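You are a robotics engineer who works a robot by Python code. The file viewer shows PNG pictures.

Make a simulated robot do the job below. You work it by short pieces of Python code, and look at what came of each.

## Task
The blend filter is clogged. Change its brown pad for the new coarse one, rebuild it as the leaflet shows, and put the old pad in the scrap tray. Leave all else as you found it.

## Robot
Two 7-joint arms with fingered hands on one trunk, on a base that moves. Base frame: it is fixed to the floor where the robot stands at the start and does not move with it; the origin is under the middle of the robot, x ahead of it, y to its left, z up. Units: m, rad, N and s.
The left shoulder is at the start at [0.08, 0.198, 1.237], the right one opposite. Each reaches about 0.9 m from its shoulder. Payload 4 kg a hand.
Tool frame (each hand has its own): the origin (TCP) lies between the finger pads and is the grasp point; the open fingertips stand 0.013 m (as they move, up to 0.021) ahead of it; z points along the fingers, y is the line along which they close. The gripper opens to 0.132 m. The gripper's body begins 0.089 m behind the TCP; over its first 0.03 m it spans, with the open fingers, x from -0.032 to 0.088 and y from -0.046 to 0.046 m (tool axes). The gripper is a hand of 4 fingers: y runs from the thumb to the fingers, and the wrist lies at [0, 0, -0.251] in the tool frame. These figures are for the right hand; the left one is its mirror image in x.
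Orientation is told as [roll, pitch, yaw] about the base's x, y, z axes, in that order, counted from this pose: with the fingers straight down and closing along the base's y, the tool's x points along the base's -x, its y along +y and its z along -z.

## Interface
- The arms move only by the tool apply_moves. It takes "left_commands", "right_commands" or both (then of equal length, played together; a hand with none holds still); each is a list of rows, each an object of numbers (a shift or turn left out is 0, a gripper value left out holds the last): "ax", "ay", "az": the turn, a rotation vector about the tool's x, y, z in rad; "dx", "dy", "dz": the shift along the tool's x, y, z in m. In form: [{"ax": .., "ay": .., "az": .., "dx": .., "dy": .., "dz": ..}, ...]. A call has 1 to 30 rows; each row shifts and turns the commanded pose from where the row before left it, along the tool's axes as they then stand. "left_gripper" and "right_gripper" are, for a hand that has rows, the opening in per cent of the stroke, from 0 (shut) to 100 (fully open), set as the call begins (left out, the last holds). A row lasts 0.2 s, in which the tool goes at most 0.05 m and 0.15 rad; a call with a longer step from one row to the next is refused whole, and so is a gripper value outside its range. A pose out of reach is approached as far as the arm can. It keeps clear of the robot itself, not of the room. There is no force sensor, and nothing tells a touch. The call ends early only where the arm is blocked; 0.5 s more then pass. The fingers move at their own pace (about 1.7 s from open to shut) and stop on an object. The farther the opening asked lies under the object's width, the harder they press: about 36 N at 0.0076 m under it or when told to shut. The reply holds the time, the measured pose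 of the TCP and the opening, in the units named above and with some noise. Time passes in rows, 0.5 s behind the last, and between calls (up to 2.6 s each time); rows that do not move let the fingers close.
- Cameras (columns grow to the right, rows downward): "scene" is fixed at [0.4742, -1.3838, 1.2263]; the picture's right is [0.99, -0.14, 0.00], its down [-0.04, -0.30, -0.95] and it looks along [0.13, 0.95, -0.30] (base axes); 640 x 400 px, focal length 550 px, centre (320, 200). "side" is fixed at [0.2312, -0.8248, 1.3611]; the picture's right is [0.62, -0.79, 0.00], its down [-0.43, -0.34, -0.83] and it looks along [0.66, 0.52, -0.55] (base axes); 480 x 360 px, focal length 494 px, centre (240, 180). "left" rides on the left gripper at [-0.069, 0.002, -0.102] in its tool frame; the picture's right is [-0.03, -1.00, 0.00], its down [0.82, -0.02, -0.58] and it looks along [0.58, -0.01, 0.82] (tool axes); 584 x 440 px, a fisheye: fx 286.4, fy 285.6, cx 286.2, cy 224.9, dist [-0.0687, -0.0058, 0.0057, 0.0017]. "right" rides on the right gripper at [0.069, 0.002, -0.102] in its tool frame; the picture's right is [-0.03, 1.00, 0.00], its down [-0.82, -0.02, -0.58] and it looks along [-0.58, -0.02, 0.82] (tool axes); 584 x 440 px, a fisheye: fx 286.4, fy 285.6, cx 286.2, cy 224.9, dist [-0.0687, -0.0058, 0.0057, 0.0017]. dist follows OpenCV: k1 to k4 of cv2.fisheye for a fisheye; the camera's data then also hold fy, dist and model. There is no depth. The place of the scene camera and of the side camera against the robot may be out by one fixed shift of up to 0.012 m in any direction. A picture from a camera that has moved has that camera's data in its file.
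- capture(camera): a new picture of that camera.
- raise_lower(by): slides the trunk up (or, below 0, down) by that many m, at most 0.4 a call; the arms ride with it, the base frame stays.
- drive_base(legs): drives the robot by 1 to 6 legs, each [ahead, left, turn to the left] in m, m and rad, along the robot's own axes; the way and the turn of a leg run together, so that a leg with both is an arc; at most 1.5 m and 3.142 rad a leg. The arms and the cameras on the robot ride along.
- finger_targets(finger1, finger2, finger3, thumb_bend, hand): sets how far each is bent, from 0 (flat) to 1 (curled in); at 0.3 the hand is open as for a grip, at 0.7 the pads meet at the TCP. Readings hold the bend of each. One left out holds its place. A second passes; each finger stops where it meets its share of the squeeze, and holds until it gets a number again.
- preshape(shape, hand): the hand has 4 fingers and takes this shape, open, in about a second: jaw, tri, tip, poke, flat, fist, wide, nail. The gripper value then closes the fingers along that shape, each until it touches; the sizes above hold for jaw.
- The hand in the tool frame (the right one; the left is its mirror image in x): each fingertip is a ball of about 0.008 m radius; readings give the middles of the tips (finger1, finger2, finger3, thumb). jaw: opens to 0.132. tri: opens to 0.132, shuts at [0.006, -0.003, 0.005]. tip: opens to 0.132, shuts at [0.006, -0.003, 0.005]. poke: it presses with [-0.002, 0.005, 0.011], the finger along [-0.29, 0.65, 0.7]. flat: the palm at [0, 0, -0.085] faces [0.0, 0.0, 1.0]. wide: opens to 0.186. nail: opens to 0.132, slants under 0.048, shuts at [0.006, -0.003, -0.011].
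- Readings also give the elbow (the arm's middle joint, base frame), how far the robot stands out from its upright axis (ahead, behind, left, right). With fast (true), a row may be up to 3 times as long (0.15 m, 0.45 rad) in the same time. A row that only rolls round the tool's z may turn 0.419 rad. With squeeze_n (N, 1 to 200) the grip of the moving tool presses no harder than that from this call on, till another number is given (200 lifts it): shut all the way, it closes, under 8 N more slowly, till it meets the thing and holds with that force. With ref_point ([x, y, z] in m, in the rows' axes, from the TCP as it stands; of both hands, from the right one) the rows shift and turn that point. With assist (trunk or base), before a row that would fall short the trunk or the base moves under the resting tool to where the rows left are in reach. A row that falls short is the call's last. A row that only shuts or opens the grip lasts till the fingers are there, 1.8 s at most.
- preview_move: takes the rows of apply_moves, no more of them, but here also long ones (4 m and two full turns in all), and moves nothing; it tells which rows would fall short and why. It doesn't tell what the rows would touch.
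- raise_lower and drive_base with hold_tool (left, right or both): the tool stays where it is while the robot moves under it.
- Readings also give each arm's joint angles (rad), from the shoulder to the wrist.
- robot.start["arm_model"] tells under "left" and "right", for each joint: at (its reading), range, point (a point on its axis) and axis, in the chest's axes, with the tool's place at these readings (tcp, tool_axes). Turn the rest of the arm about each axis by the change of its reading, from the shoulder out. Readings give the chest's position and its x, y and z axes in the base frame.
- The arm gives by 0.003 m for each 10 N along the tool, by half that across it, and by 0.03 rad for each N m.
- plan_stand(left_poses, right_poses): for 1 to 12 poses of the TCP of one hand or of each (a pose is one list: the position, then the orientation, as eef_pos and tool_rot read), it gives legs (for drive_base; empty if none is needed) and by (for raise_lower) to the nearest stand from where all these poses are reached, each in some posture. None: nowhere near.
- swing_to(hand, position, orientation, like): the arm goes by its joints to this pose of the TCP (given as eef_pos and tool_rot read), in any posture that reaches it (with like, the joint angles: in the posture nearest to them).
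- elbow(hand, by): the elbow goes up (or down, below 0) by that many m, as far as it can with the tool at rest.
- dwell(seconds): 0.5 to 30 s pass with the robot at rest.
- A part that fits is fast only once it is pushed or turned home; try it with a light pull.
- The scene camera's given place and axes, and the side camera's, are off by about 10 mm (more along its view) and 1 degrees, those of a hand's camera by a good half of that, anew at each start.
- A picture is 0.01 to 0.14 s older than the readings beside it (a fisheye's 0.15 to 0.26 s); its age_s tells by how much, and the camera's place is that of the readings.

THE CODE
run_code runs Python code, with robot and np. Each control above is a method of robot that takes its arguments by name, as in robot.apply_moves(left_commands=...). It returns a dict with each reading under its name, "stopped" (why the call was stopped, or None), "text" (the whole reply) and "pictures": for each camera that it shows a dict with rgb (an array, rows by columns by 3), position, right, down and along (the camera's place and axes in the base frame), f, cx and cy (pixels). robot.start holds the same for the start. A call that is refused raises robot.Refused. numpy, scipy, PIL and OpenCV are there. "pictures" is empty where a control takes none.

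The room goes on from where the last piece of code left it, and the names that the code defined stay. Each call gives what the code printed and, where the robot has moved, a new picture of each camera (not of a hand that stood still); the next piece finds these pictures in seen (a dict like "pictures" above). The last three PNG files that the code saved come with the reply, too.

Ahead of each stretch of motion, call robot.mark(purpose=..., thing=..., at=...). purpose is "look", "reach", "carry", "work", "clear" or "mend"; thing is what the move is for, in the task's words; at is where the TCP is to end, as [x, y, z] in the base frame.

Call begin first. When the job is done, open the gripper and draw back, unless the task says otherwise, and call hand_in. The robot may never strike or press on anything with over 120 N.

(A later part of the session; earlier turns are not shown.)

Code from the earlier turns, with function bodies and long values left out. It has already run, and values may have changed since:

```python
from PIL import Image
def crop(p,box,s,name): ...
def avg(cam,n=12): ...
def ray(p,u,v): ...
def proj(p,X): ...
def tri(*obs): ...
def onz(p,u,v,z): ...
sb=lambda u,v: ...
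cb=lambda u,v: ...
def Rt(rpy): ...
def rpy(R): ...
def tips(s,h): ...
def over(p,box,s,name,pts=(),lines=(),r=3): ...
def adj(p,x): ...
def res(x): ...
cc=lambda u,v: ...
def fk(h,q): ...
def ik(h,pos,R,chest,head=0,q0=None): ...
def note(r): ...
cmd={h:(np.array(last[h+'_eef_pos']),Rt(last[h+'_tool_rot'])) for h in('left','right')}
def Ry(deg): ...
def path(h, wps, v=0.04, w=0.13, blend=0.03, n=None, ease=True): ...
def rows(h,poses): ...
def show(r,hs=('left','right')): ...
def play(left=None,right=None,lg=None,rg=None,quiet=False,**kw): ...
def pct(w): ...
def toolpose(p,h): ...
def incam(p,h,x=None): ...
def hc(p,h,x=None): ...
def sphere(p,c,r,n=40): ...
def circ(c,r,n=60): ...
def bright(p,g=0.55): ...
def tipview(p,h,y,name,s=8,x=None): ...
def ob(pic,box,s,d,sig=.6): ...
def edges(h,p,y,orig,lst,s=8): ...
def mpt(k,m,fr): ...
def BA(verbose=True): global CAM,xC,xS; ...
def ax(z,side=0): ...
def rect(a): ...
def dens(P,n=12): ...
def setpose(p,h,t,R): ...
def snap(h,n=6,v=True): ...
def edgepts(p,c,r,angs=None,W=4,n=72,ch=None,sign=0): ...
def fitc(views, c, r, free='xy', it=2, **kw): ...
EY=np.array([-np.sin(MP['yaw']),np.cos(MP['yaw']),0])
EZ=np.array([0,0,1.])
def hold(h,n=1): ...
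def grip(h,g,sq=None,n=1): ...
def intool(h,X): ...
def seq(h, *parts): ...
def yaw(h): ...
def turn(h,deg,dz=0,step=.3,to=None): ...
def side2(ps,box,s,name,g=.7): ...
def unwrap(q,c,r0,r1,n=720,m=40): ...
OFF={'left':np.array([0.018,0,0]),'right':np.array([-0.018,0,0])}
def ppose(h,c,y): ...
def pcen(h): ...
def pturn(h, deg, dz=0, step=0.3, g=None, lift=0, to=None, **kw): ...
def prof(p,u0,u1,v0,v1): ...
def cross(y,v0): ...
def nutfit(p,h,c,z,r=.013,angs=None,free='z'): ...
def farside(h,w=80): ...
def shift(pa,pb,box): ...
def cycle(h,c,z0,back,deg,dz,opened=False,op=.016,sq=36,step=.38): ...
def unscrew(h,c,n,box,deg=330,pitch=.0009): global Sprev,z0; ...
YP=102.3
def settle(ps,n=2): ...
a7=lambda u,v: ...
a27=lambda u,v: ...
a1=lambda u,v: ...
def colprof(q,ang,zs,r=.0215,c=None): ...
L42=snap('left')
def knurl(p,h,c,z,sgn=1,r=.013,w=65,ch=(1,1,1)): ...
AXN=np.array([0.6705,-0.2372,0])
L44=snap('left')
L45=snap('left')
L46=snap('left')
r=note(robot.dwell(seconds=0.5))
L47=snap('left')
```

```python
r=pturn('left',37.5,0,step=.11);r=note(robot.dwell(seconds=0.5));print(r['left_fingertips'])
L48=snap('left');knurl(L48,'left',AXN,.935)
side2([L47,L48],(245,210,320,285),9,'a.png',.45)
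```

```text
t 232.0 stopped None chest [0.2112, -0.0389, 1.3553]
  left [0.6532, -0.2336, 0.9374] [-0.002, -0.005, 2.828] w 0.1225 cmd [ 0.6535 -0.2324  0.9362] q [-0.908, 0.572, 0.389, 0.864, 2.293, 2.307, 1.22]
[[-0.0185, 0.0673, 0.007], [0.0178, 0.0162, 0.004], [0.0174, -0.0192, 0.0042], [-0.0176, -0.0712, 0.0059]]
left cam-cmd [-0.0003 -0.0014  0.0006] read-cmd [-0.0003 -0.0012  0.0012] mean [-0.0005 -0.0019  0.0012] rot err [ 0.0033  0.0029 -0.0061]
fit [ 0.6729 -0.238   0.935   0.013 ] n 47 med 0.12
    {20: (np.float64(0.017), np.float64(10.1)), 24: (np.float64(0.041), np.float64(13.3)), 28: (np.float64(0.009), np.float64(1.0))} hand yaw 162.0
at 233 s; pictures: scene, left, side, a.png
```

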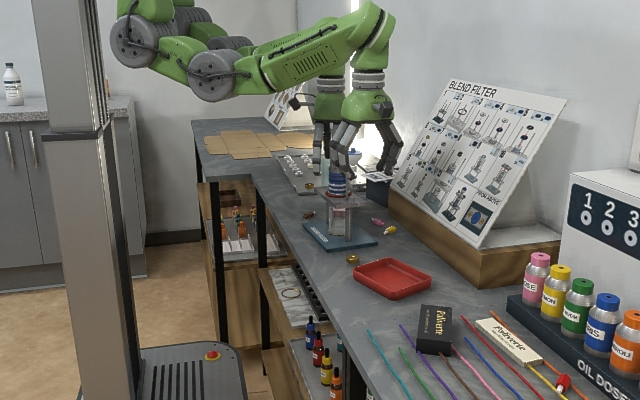

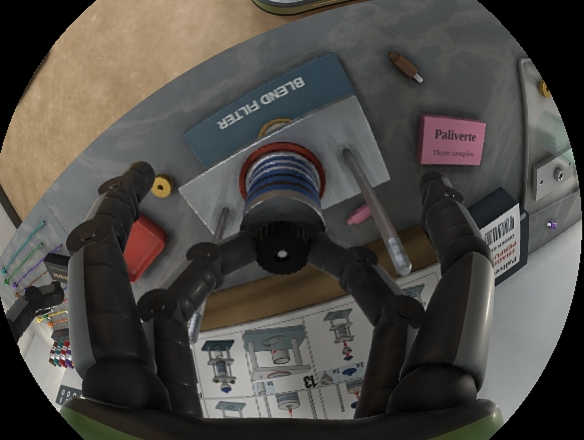

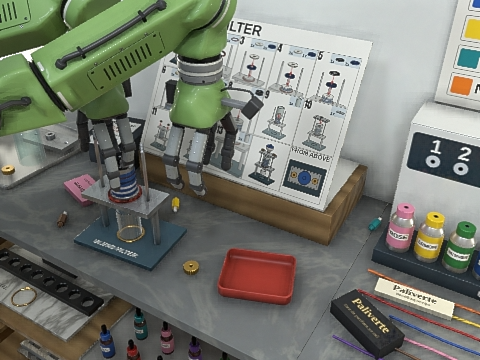

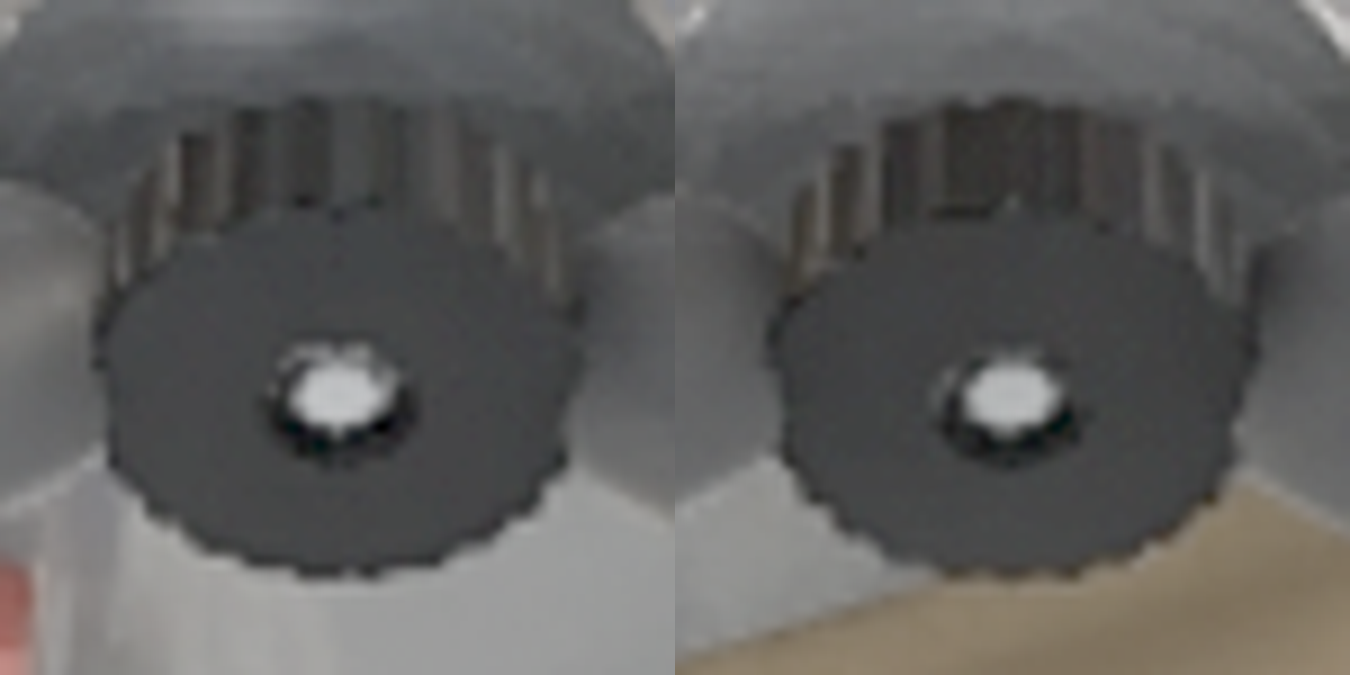

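```python
robot.mark(purpose='mend',thing='black nut',at=ppose('left',AXN+EZ*.9365,YP-18.5)[0].tolist())
r=note(robot.finger_targets(finger2=0.59,finger3=0.59,hand='left'))
AXN=np.array([0.6708,-0.2374,0]);OFF['left']=np.array([0.0162,0,0])
r=pturn('left',YP-18.5-yaw('left'),to=AXN+EZ*.9358,step=.148)
r=play(left=hold('left',1),lg=0,squeeze_n=200);print(r['left_fingertips'])
r=note(robot.dwell(seconds=0.5));print(r['left_fingertips'])
L49=snap('left');knurl(L49,'left',AXN,.935)
robot.mark(purpose='work',thing='black nut',at=ppose('left',AXN+EZ*.9365,YP+19)[0].tolist())
r=pturn('left',37.5,0,step=.11);r=note(robot.dwell(seconds=0.5));print(r['left_fingertips'])
L50=snap('left');knurl(L50,'left',AXN,.935)
side2([L49,L50],(220,150,345,285),5.6,'a.png',.45)
```

```text
t 236.5 stopped None chest [0.2102, -0.0396, 1.3587]
  left [0.6736, -0.2225, 0.9374] [0.001, 0.004, 1.456] w 0.1346 cmd [ 0.6725 -0.2213  0.9358] q [-0.866, 0.543, 0.536, 0.682, 2.374, 2.192, -0.117]
t 237.1 stopped None chest [0.21, -0.0396, 1.3587]
  left [0.6735, -0.2226, 0.9376] [0.001, 0.004, 1.457] w 0.0766 cmd [ 0.6725 -0.2213  0.9358] q [-0.866, 0.543, 0.536, 0.682, 2.374, 2.192, -0.115]
[[-0.0177, 0.0679, 0.0059], [0.018, 0.0232, 0.0066], [0.0181, -0.0232, 0.0048], [-0.0182, -0.0645, 0.0062]]
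[[-0.0187, 0.0612, 0.0065], [0.0184, 0.0236, 0.0054], [0.0181, -0.0232, 0.0048], [-0.0176, -0.0447, 0.0067]]
left cam-cmd [-0.0022 -0.0017  0.0015] read-cmd [ 0.0012 -0.0012  0.0018] mean [-0.0004 -0.002   0.0011] rot err [-0.0029  0.0021 -0.002 ]
fit [ 0.6703 -0.2385  0.935   0.013 ] n 47 med 0.1
    {20: (np.float64(0.008), np.float64(8.2)), 24: (np.float64(0.038), np.float64(12.8)), 28: (np.float64(0.011), np.float64(4.6))} hand yaw 83.7
t 239.8 stopped None chest [0.2101, -0.0397, 1.3587]
  left [0.6618, -0.2257, 0.937] [0.003, 0.003, 2.115] w 0.0161 cmd [ 0.6624 -0.2236  0.9358] q [-0.881, 0.534, 0.478, 0.787, 2.332, 2.255, 0.517]
[[-0.0178, 0.0249, 0.0058], [0.0184, 0.0236, 0.0054], [0.0181, -0.0236, 0.0041], [-0.0178, -0.0049, 0.005]]
left cam-cmd [-0.0007 -0.0004  0.0022] read-cmd [-0.0007 -0.0021  0.0011] mean [-0.0006 -0.0018  0.0012] rot err [-0.0021  0.0031 -0.0044]
fit [ 0.671  -0.2387  0.935   0.013 ] n 47 med 0.15
    {20: (np.float64(0.011), np.float64(0.2)), 24: (np.float64(0.037), np.float64(13.4)), 28: (np.float64(0.005), np.float64(0.2))} hand yaw 121.0
at 241 s; pictures: scene, left, side, a.png
```

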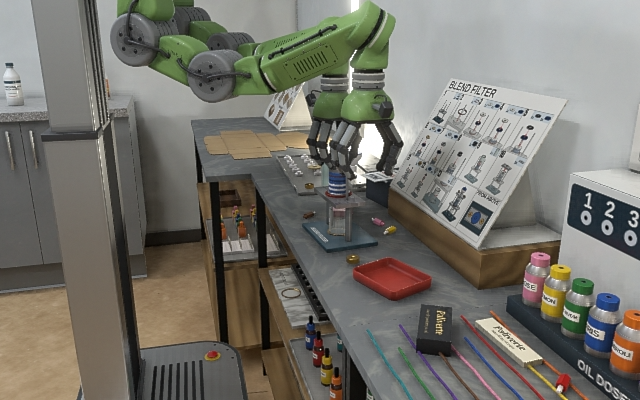

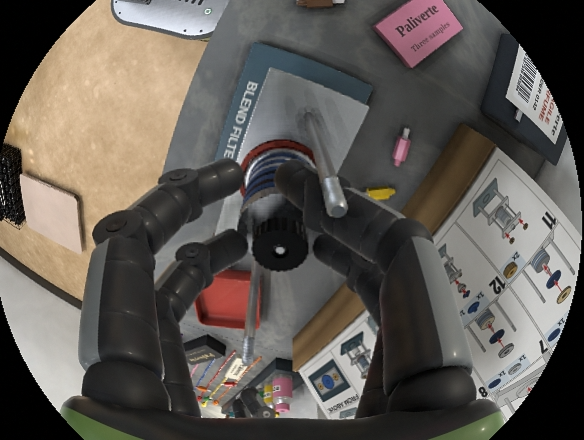

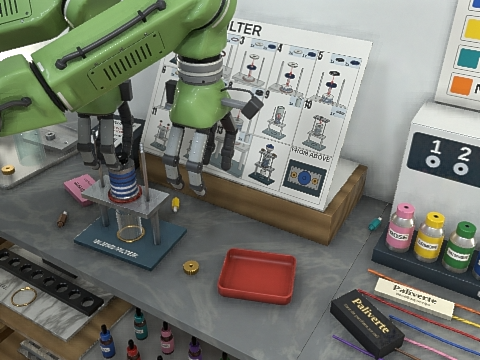

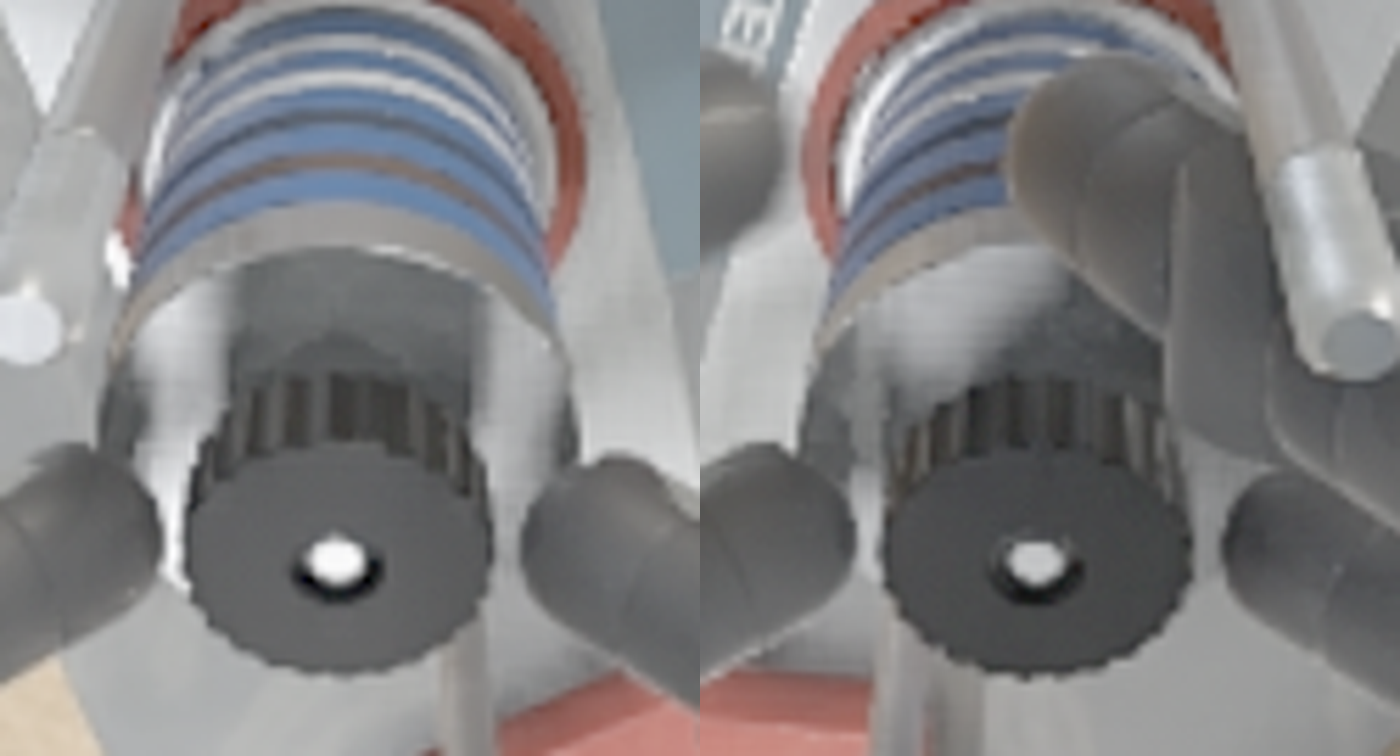

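```python
r=note(robot.dwell(seconds=1.0));print(r['left_fingertips'],r['left_bend'],r['left_grip_width'],r['left_eef_pos'],r['left_shape'])
L51=snap('left');R51=snap('right')
over(bright(L51,.5),(170,130,400,310),5,'a.png')
over(bright(R51,.6),(200,290,340,420),7,'b.png')
```

```text
[[-0.0185, 0.0072, 0.0042], [0.0175, 0.0178, 0.0027], [0.0173, -0.017, 0.0034], [-0.0184, -0.0011, 0.0048]] [0.71, 0.65, 0.65, 0.7] 0.0055 [0.6624, -0.225, 0.9368] jaw
left cam-cmd [ 0.0001 -0.0009  0.0017] read-cmd [ 0.     -0.0014  0.001 ] mean [-0.0008 -0.0016  0.0012] rot err [-0.0012  0.0014 -0.0038]
right cam-cmd [-0.0008 -0.0005  0.0011] read-cmd [-0.0019 -0.0003  0.0015] mean [-0.0011 -0.0001  0.0011] rot err [0.007  0.0035 0.0021]
at 243 s; pictures: scene, left, side, a.png, b.png
```

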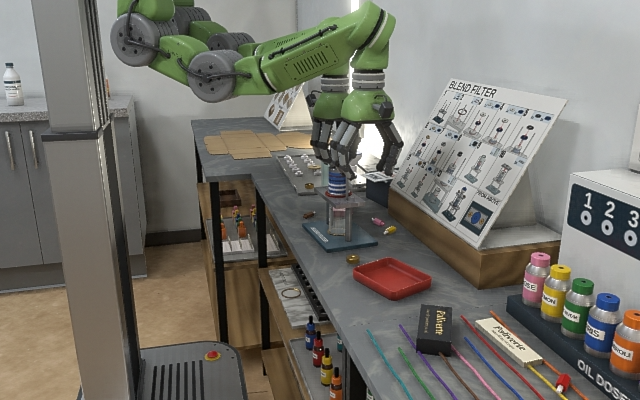

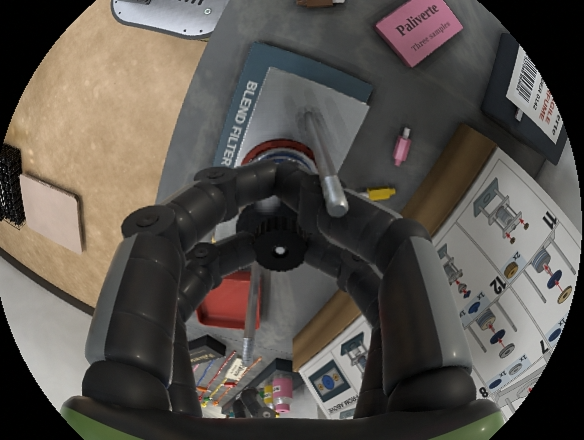

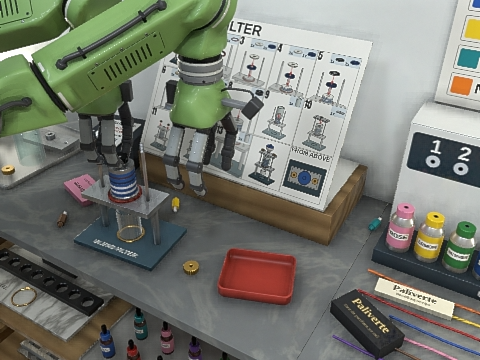

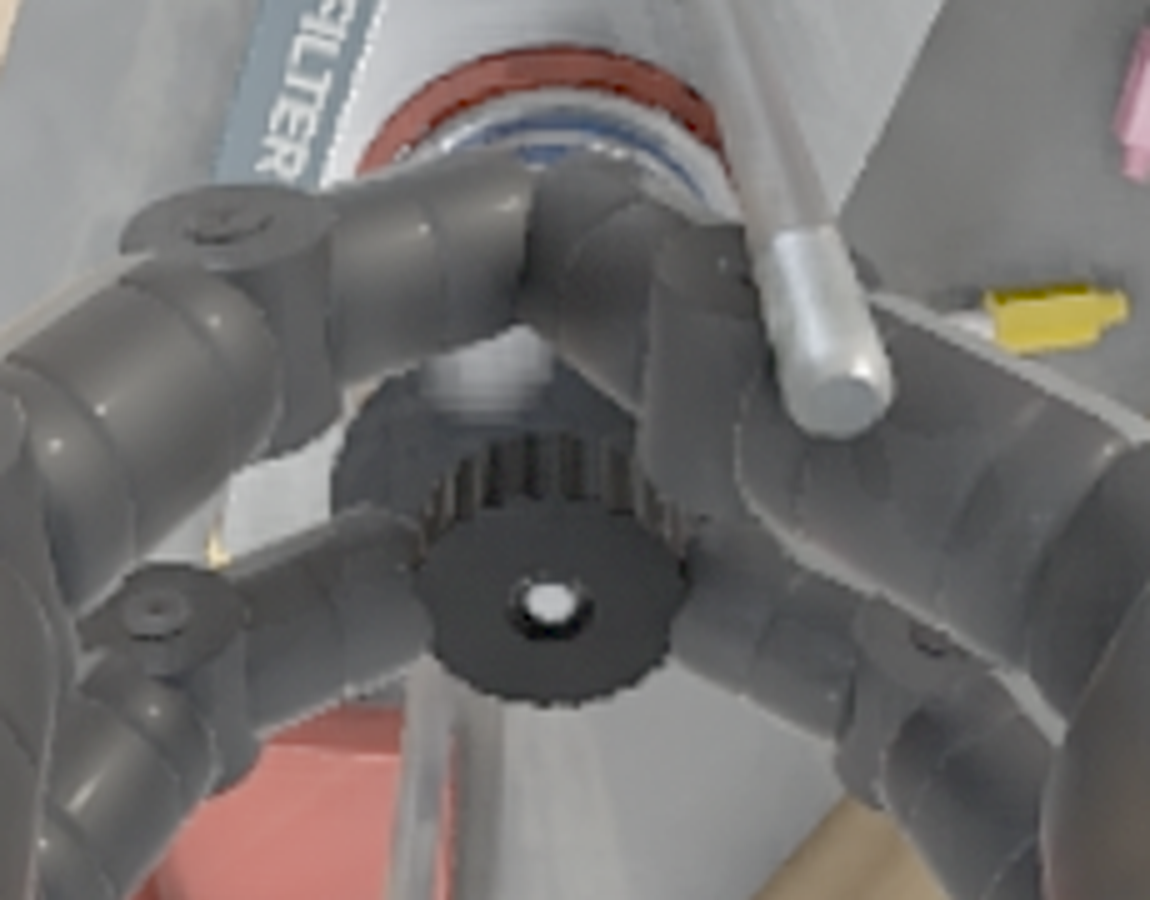

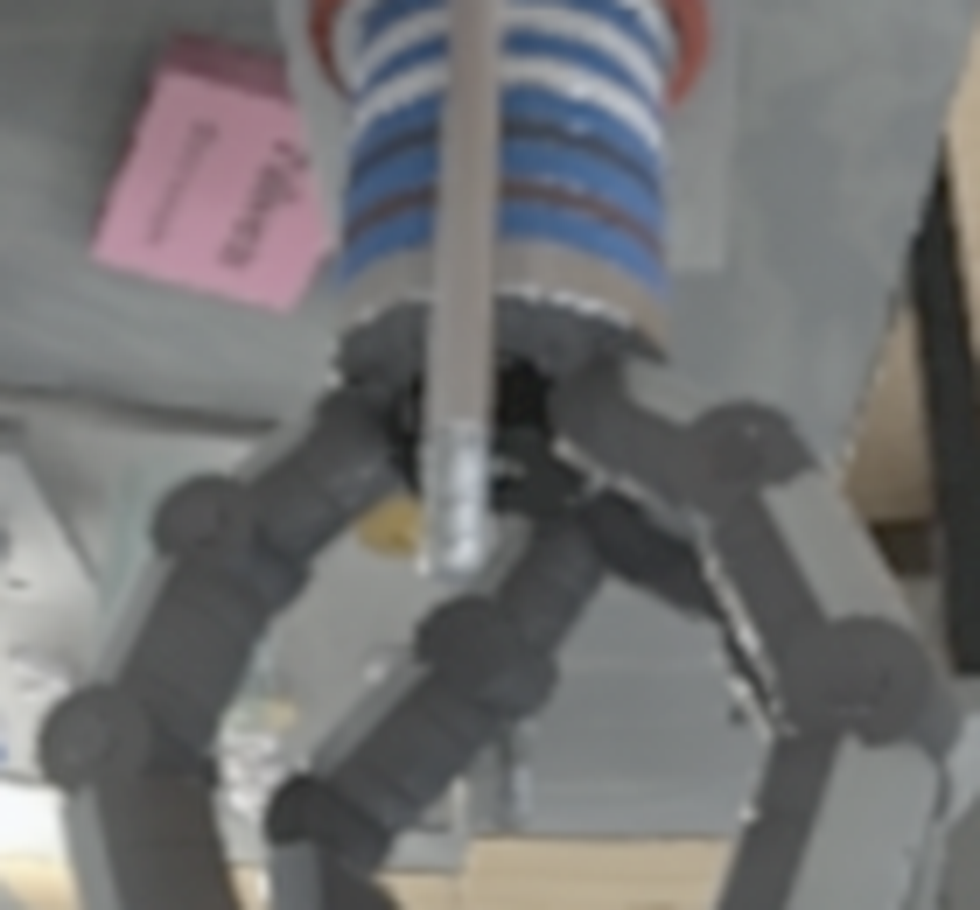

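```python
pl=snap('left');pr=snap('right');ps=avg('side')
Image.fromarray(pl['rgb']).resize((1168,880),Image.LANCZOS).save('a.png')
Image.fromarray(pr['rgb']).resize((1168,880),Image.LANCZOS).save('b.png')
Image.fromarray(ps['rgb']).resize((960,720),Image.LANCZOS).save('c.png')
```

```text
left cam-cmd [ 0.0001 -0.0009  0.0017] read-cmd [ 0.     -0.0014  0.001 ] mean [-0.0006 -0.0014  0.0013] rot err [-0.0012  0.0014 -0.0038]
right cam-cmd [-0.0008 -0.0005  0.0011] read-cmd [-0.0019 -0.0003  0.0015] mean [-0.0011 -0.      0.0011] rot err [0.007  0.0035 0.0021]
at 243 s; pictures: a.png, b.png, c.png
```

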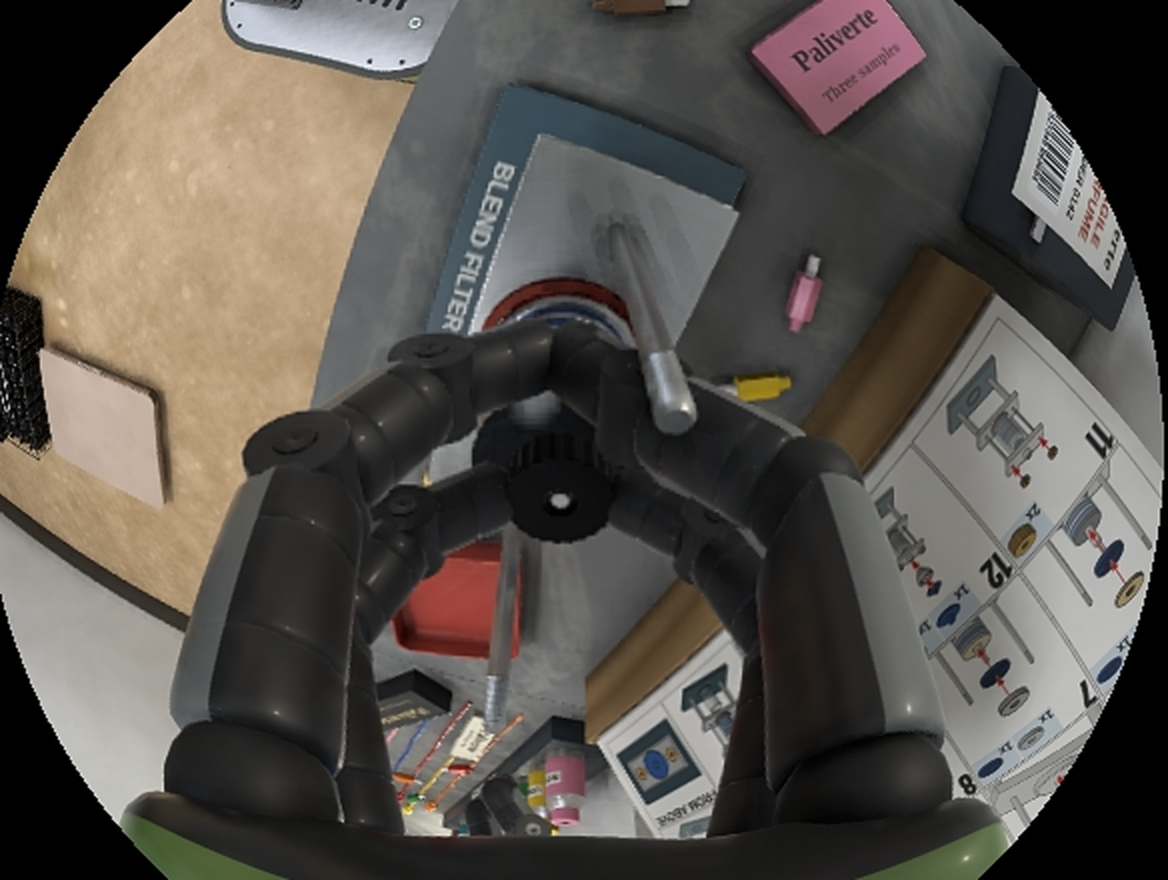

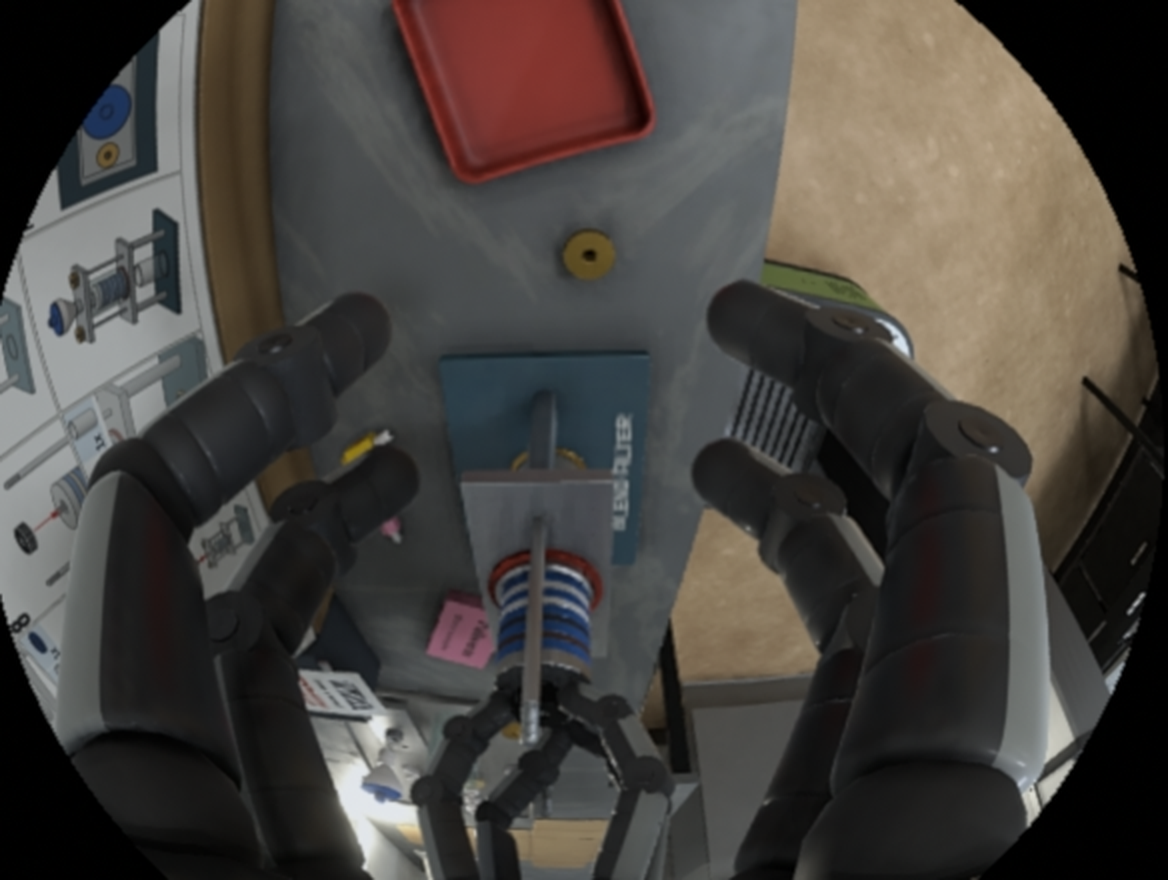

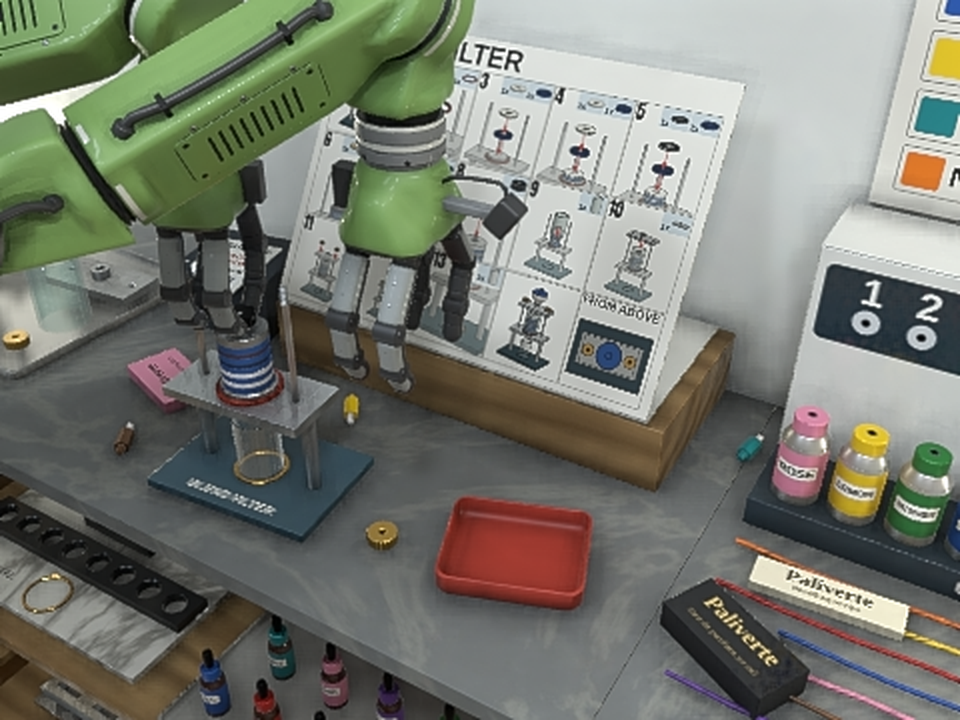

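```python
robot.mark(purpose='work',thing='black centre nut',at=list(map(float,ppose('left',AXN+EZ*0.9358,YP-18)[0])))
print(AXN,pcen('left'),yaw('left'))
r=play(left=hold('left',1),lg=pct(.031));print(r['left_fingertips'])
r=pturn('left',-37,step=.148);print(r['left_fingertips'])
r=grip('left',0,200)
La=snap('left');knurl(La,'left',AXN,.935)
Image.fromarray(La['rgb']).resize((1168,880),Image.LANCZOS).save('a.png')
```

```text
[ 0.6708 -0.2374  0.    ] [ 0.6708 -0.2374  0.9358] 121.29999999999998
t 243.7 stopped None chest [0.2117, -0.0396, 1.3583]
  left [0.6624, -0.2256, 0.9378] [0.003, 0.001, 2.113] w 0.0311 cmd [ 0.6624 -0.2236  0.9358] q [-0.881, 0.534, 0.478, 0.785, 2.332, 2.255, 0.515]
[[-0.0177, 0.0231, 0.0051], [0.0173, 0.0238, 0.0046], [0.0181, -0.0242, 0.0044], [-0.0179, -0.0239, 0.0045]]
t 245.4 stopped None chest [0.2116, -0.0394, 1.3583]
  left [0.6708, -0.2228, 0.9375] [0.006, -0.005, 1.469] w 0.031 cmd [ 0.6724 -0.2213  0.9358] q [-0.869, 0.557, 0.518, 0.682, 2.367, 2.197, -0.108]
[[-0.0177, 0.0231, 0.0051], [0.0173, 0.0238, 0.0046], [0.0179, -0.0238, 0.0045], [-0.0179, -0.0239, 0.0045]]
t 250.5 stopped None chest [0.2117, -0.0395, 1.3583]
  left [0.6708, -0.223, 0.9374] [0.007, -0.005, 1.469] w 0.0114 cmd [ 0.6724 -0.2213  0.9358] q [-0.869, 0.557, 0.517, 0.682, 2.367, 2.197, -0.106]
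  tips [[-0.0187, 0.0054, 0.0029], [0.0178, 0.0231, 0.0051], [0.0179, -0.0238, 0.0045], [-0.0186, -0.0038, 0.0029]] bend [0.72, 0.61, 0.61, 0.72]
left cam-cmd [-0.0018 -0.0008  0.0013] read-cmd [-0.0016 -0.0017  0.0016] mean [-0.0007 -0.0013  0.0013] rot err [ 0.0053  0.0062 -0.0022]
fit [ 0.6706 -0.239   0.935   0.013 ] n 47 med 0.09
    {20: (np.float64(0.017), np.float64(8.2)), 24: (np.float64(0.038), np.float64(13.5)), 28: (np.float64(0.007), np.float64(5.4))} hand yaw 84.2
at 251 s; pictures: scene, left, side, a.png
```

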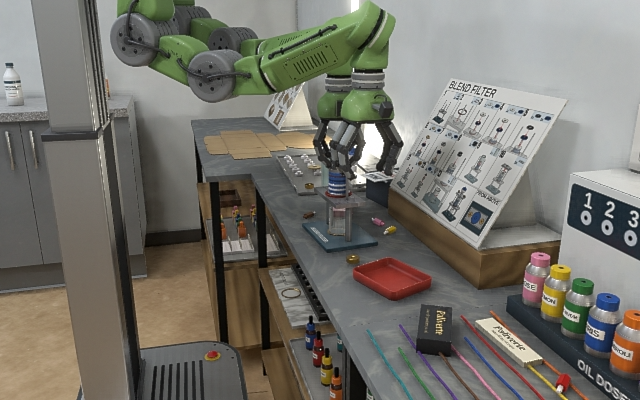

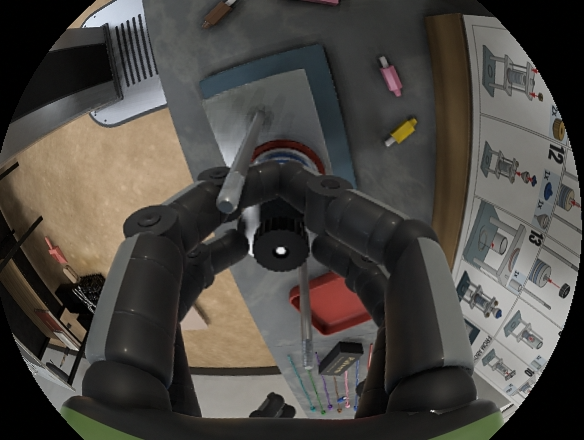

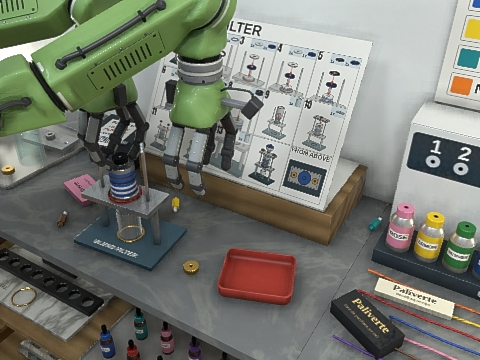

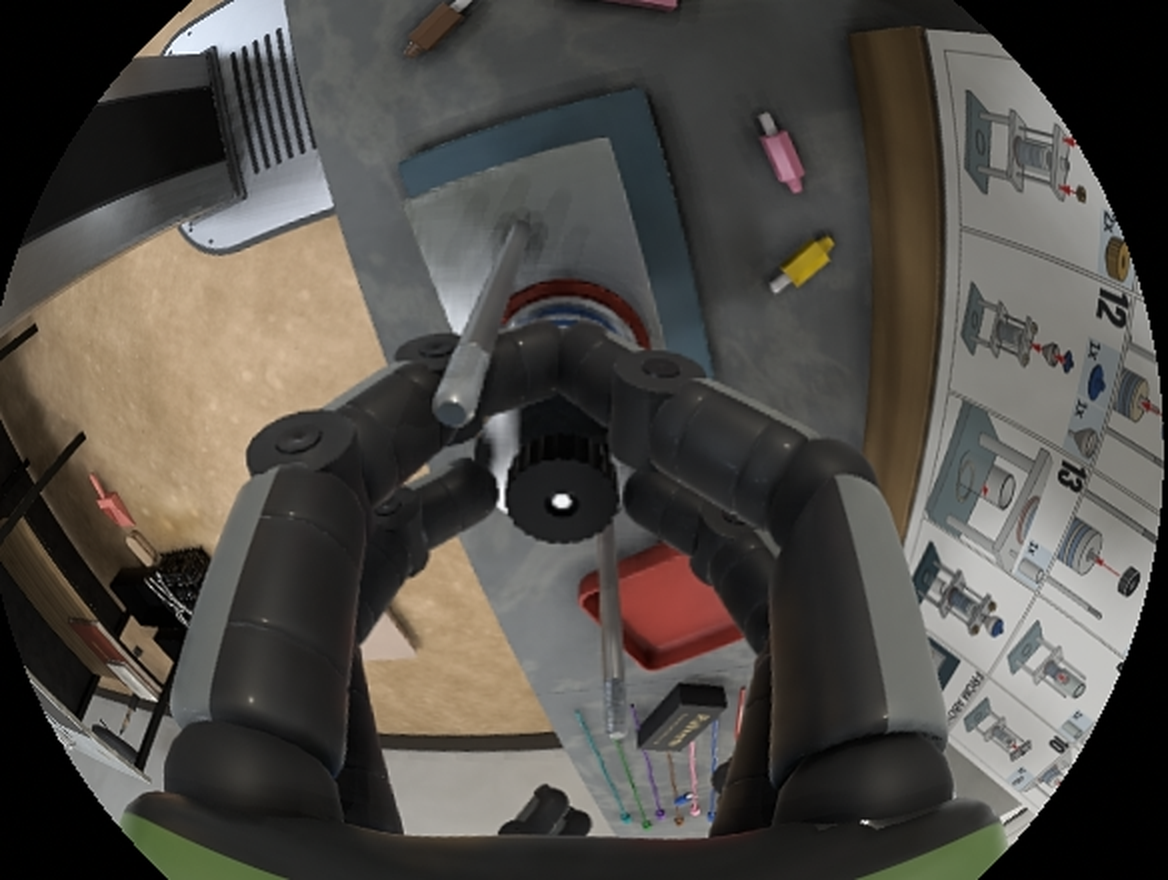

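```python
r=note(robot.dwell(seconds=1.0));print(r['t'],r['left_fingertips'],r['left_bend'],r['left_grip_width'],r['left_eef_pos'],r['left_tool_rot'])
```

```text
253.8 [[-0.0187, 0.0054, 0.0029], [0.0178, 0.0231, 0.0051], [0.0179, -0.0238, 0.0045], [-0.0186, -0.0038, 0.0029]] [0.72, 0.61, 0.61, 0.72] 0.0114 [0.6708, -0.223, 0.9374] [0.007, -0.005, 1.469]
at 254 s; pictures: scene, side
```

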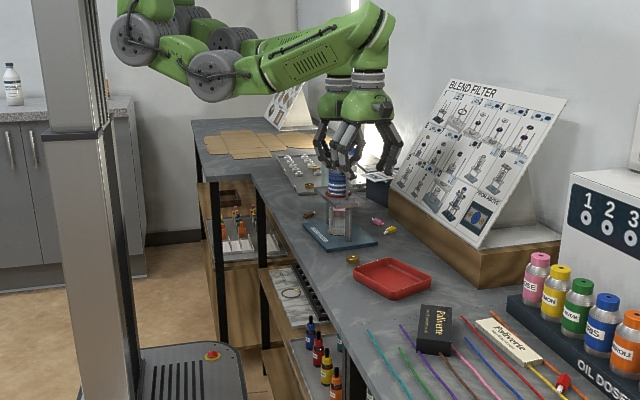

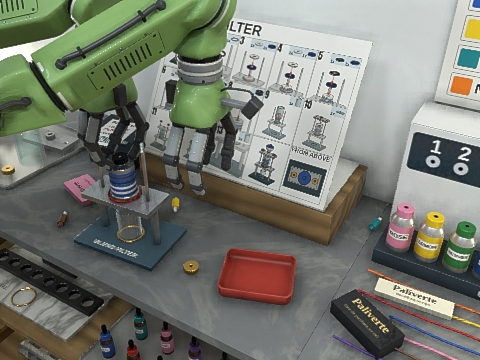

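```python
pr=snap('right',12);pl=snap('left',12)
crop(bright(pr,.55),(205,285,345,425),7,'a.png')
crop(bright(pl,.5),(190,150,370,310),6,'b.png')
ps=avg('side',16);crop(bright(ps,.6),(80,120,170,210),10,'c.png')
print(r['text'][:3000])
```

```text
right cam-cmd [-0.0011 -0.0001  0.0013] read-cmd [-0.0022  0.      0.0017] mean [-0.0012  0.      0.0012] rot err [0.0069 0.0033 0.0021]
left cam-cmd [-0.0018 -0.0008  0.0013] read-cmd [-0.0016 -0.0017  0.0016] mean [-0.0008 -0.0012  0.0014] rot err [ 0.0053  0.0062 -0.0021]
t: 253.8
left_eef_pos: [0.6708, -0.223, 0.9374]
left_tool_rot: [0.007, -0.005, 1.469]
left_grip_width: 0.0114
left_shape: jaw
left_bend: [0.72, 0.61, 0.61, 0.72]
left_fingertips: [[-0.0187, 0.0054, 0.0029], [0.0178, 0.0231, 0.0051], [0.0179, -0.0238, 0.0045], [-0.0186, -0.0038, 0.0029]]
left_joint angles: [-0.869, 0.557, 0.517, 0.682, 2.367, 2.197, -0.106]
left_elbow: [0.4491, -0.0093, 1.1661]
right_eef_pos: [0.6928, -0.405, 0.9617]
right_tool_rot: [0.001, -0.008, 1.791]
right_grip_width: 0.0599
right_shape: jaw
right_bend: [0.52, 0.52, 0.52, 0.52]
right_fingertips: [[0.0179, 0.0383, 0.0046], [-0.0182, 0.0377, 0.005], [-0.0188, -0.0383, 0.0056], [0.0198, -0.0378, 0.0053]]
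right_joint angles: [0.532, -0.175, 1.138, 1.011, 2.077, 2.606, -1.721]
right_elbow: [0.424, -0.2816, 1.1286]
trunk travel left (down, up): [-0.765, 0.075]
robot x, y, heading: [0.2057, -0.0367, 0.1]
stands out: [0.521, 0.275, 0.291, 0.51]
chest position: [0.2117, -0.0395, 1.3583]
chest axes: [[0.9951, 0.0984, -0.0022], [-0.0984, 0.9951, 0.0019], [0.0023, -0.0017, 1.0]]
at 258 s; pictures: a.png, b.png, c.png
```

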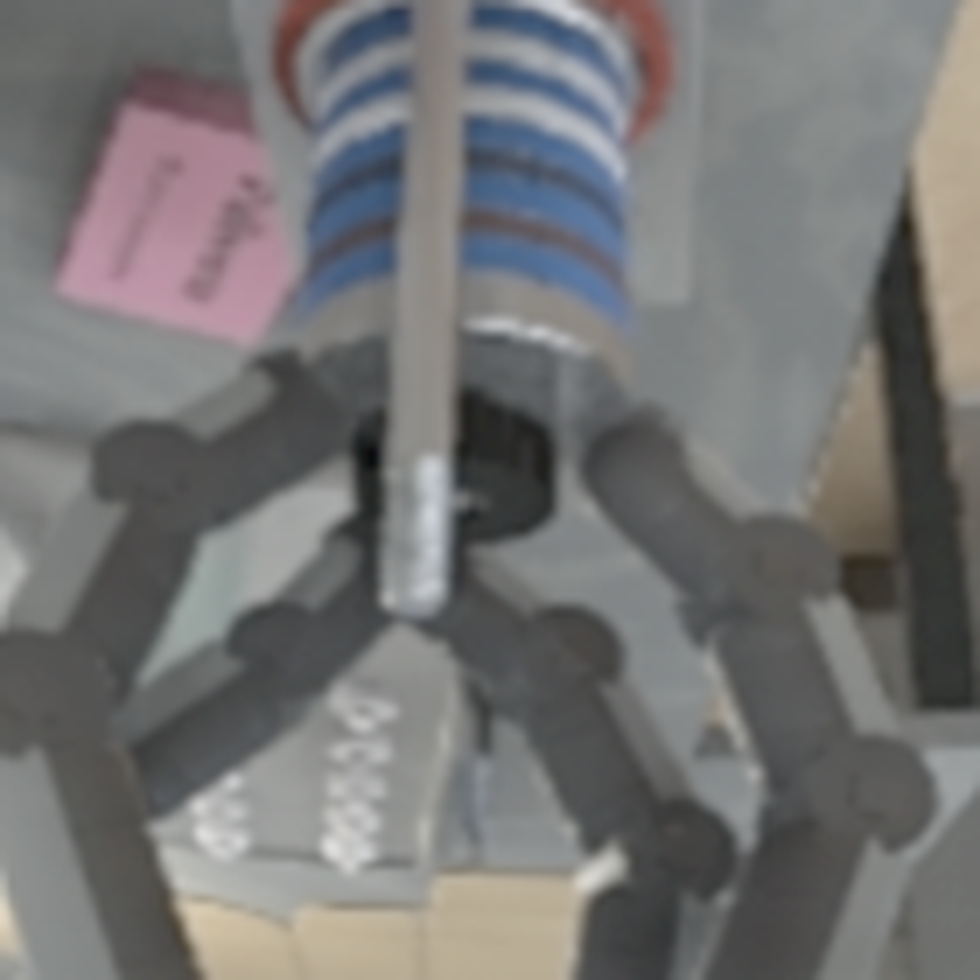

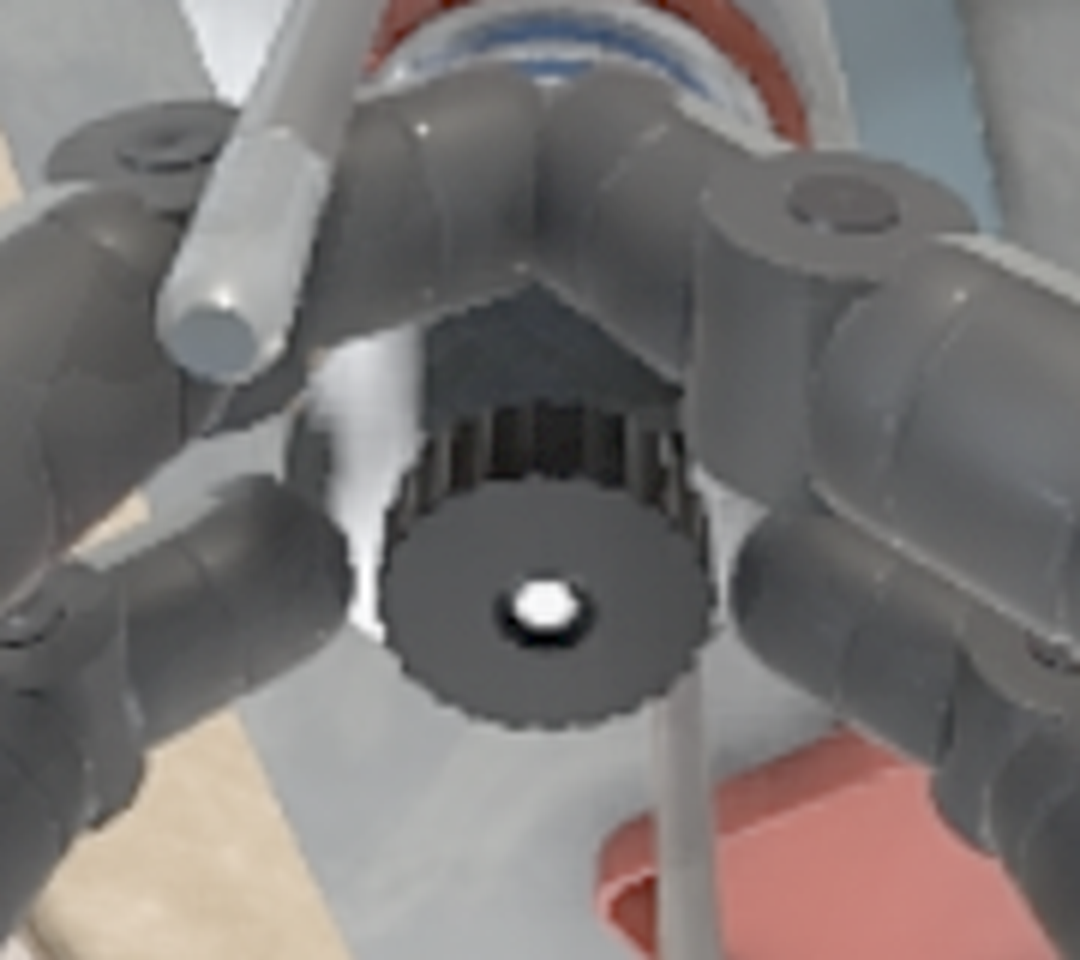

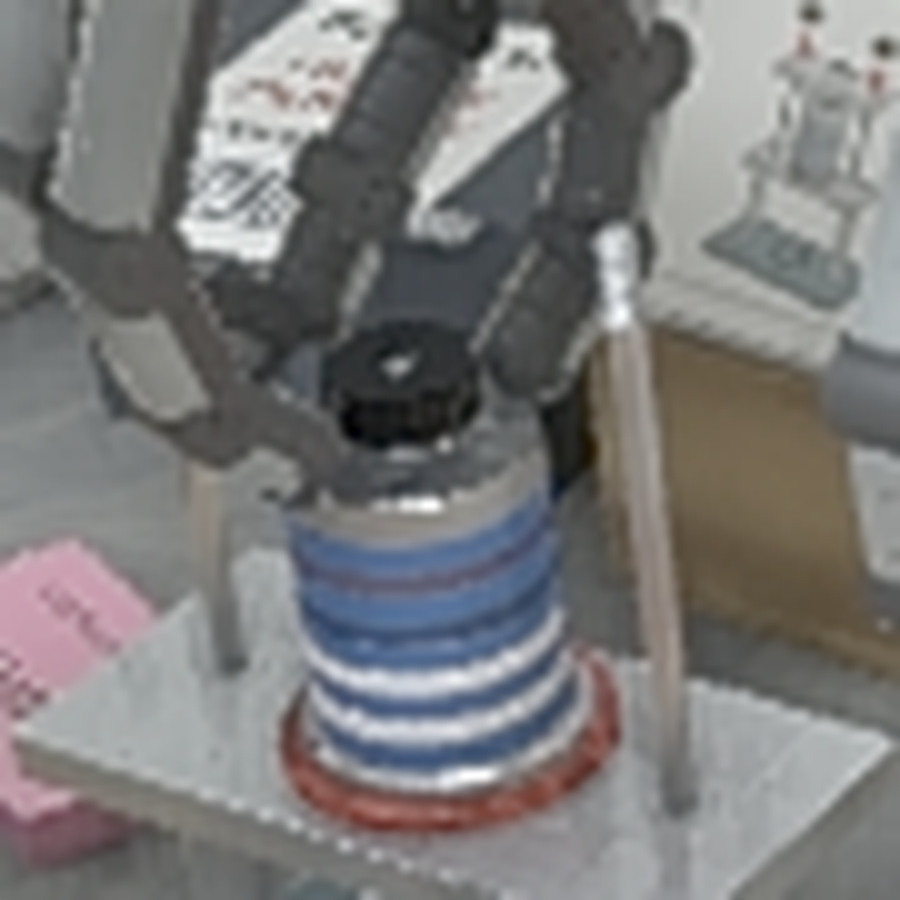

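```python
r=play(left=settle(path('left',[(cmd['left'][0]+EZ*.0012,None)],ease=False),2));print(r['left_fingertips'],r['left_bend'])
```

```text
t 261.1 stopped None chest [0.2117, -0.0395, 1.3583]
  left [0.6723, -0.2228, 0.9368] [0.007, -0.005, 1.469] w 0.0114 cmd [ 0.6724 -0.2213  0.937 ] q [-0.869, 0.555, 0.524, 0.682, 2.361, 2.204, -0.11]
[[-0.0187, 0.0054, 0.0029], [0.0178, 0.0231, 0.0051], [0.0179, -0.0238, 0.0045], [-0.0186, -0.0038, 0.0029]] [0.72, 0.61, 0.61, 0.72]
at 261 s; pictures: scene, side
```

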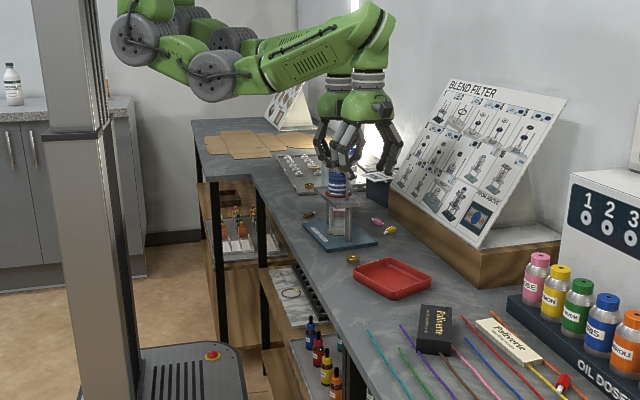

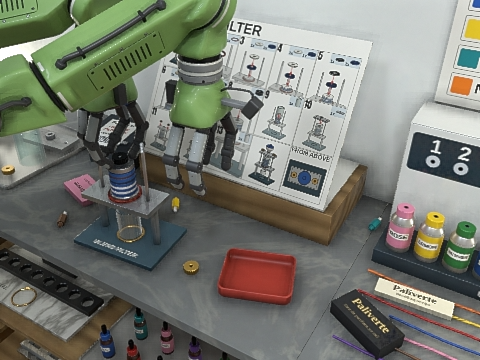

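```python
r=pturn('left',4,dz=-.0005,step=.148,g=0,squeeze_n=200);print(r['left_fingertips'],r['left_bend'])
```

```text
t 264.0 stopped None chest [0.2118, -0.0396, 1.3583]
  left [0.6716, -0.2225, 0.9379] [0.002, -0.004, 1.537] w 0.0114 cmd [ 0.6713 -0.2212  0.9365] q [-0.869, 0.543, 0.524, 0.703, 2.358, 2.21, -0.045]
[[-0.0187, 0.0054, 0.0029], [0.0178, 0.0231, 0.0051], [0.0179, -0.0238, 0.0045], [-0.0186, -0.0038, 0.0029]] [0.72, 0.61, 0.61, 0.72]
at 264 s; pictures: scene, left, side
```

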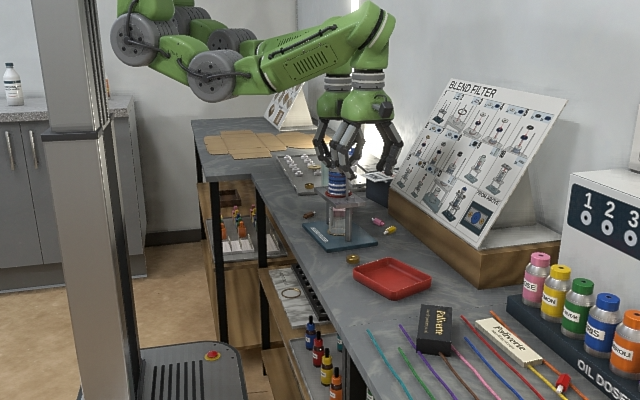

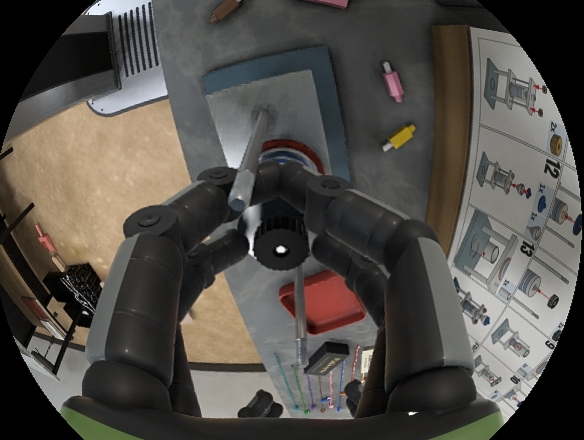

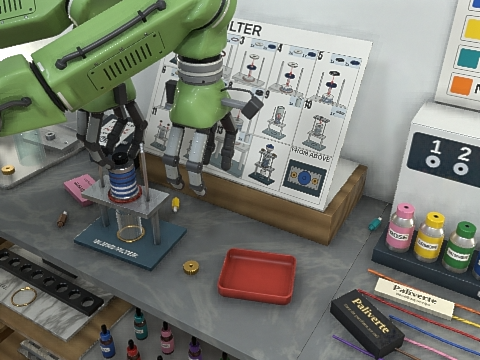

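```python
r=pturn('left',-3.5,step=.148,g=pct(.044));print(r['left_fingertips'],r['left_bend'])
r=grip('left',0,200)
```

```text
t 266.8 stopped None chest [0.2116, -0.0394, 1.3583]
  left [0.671, -0.222, 0.9385] [0.003, -0.005, 1.481] w 0.042 cmd [ 0.6723 -0.2213  0.9365] q [-0.867, 0.548, 0.527, 0.689, 2.36, 2.21, -0.103]
[[-0.0183, 0.0276, 0.0056], [0.0176, 0.0292, 0.0048], [0.0177, -0.0289, 0.005], [-0.0181, -0.0291, 0.0045]] [0.59, 0.57, 0.57, 0.57]
t 269.1 stopped None chest [0.2117, -0.0401, 1.3583]
  left [0.6704, -0.2236, 0.9376] [0.005, -0.005, 1.481] w 0.0034 cmd [ 0.6723 -0.2213  0.9365] q [-0.869, 0.552, 0.522, 0.689, 2.363, 2.204, -0.099]
  tips [[-0.0186, 0.0064, 0.005], [0.0179, 0.0151, 0.0047], [0.0184, -0.0164, 0.0028], [-0.0198, -0.0031, 0.0035]] bend [0.71, 0.65, 0.65, 0.7]
at 269 s; pictures: scene, left, side
```

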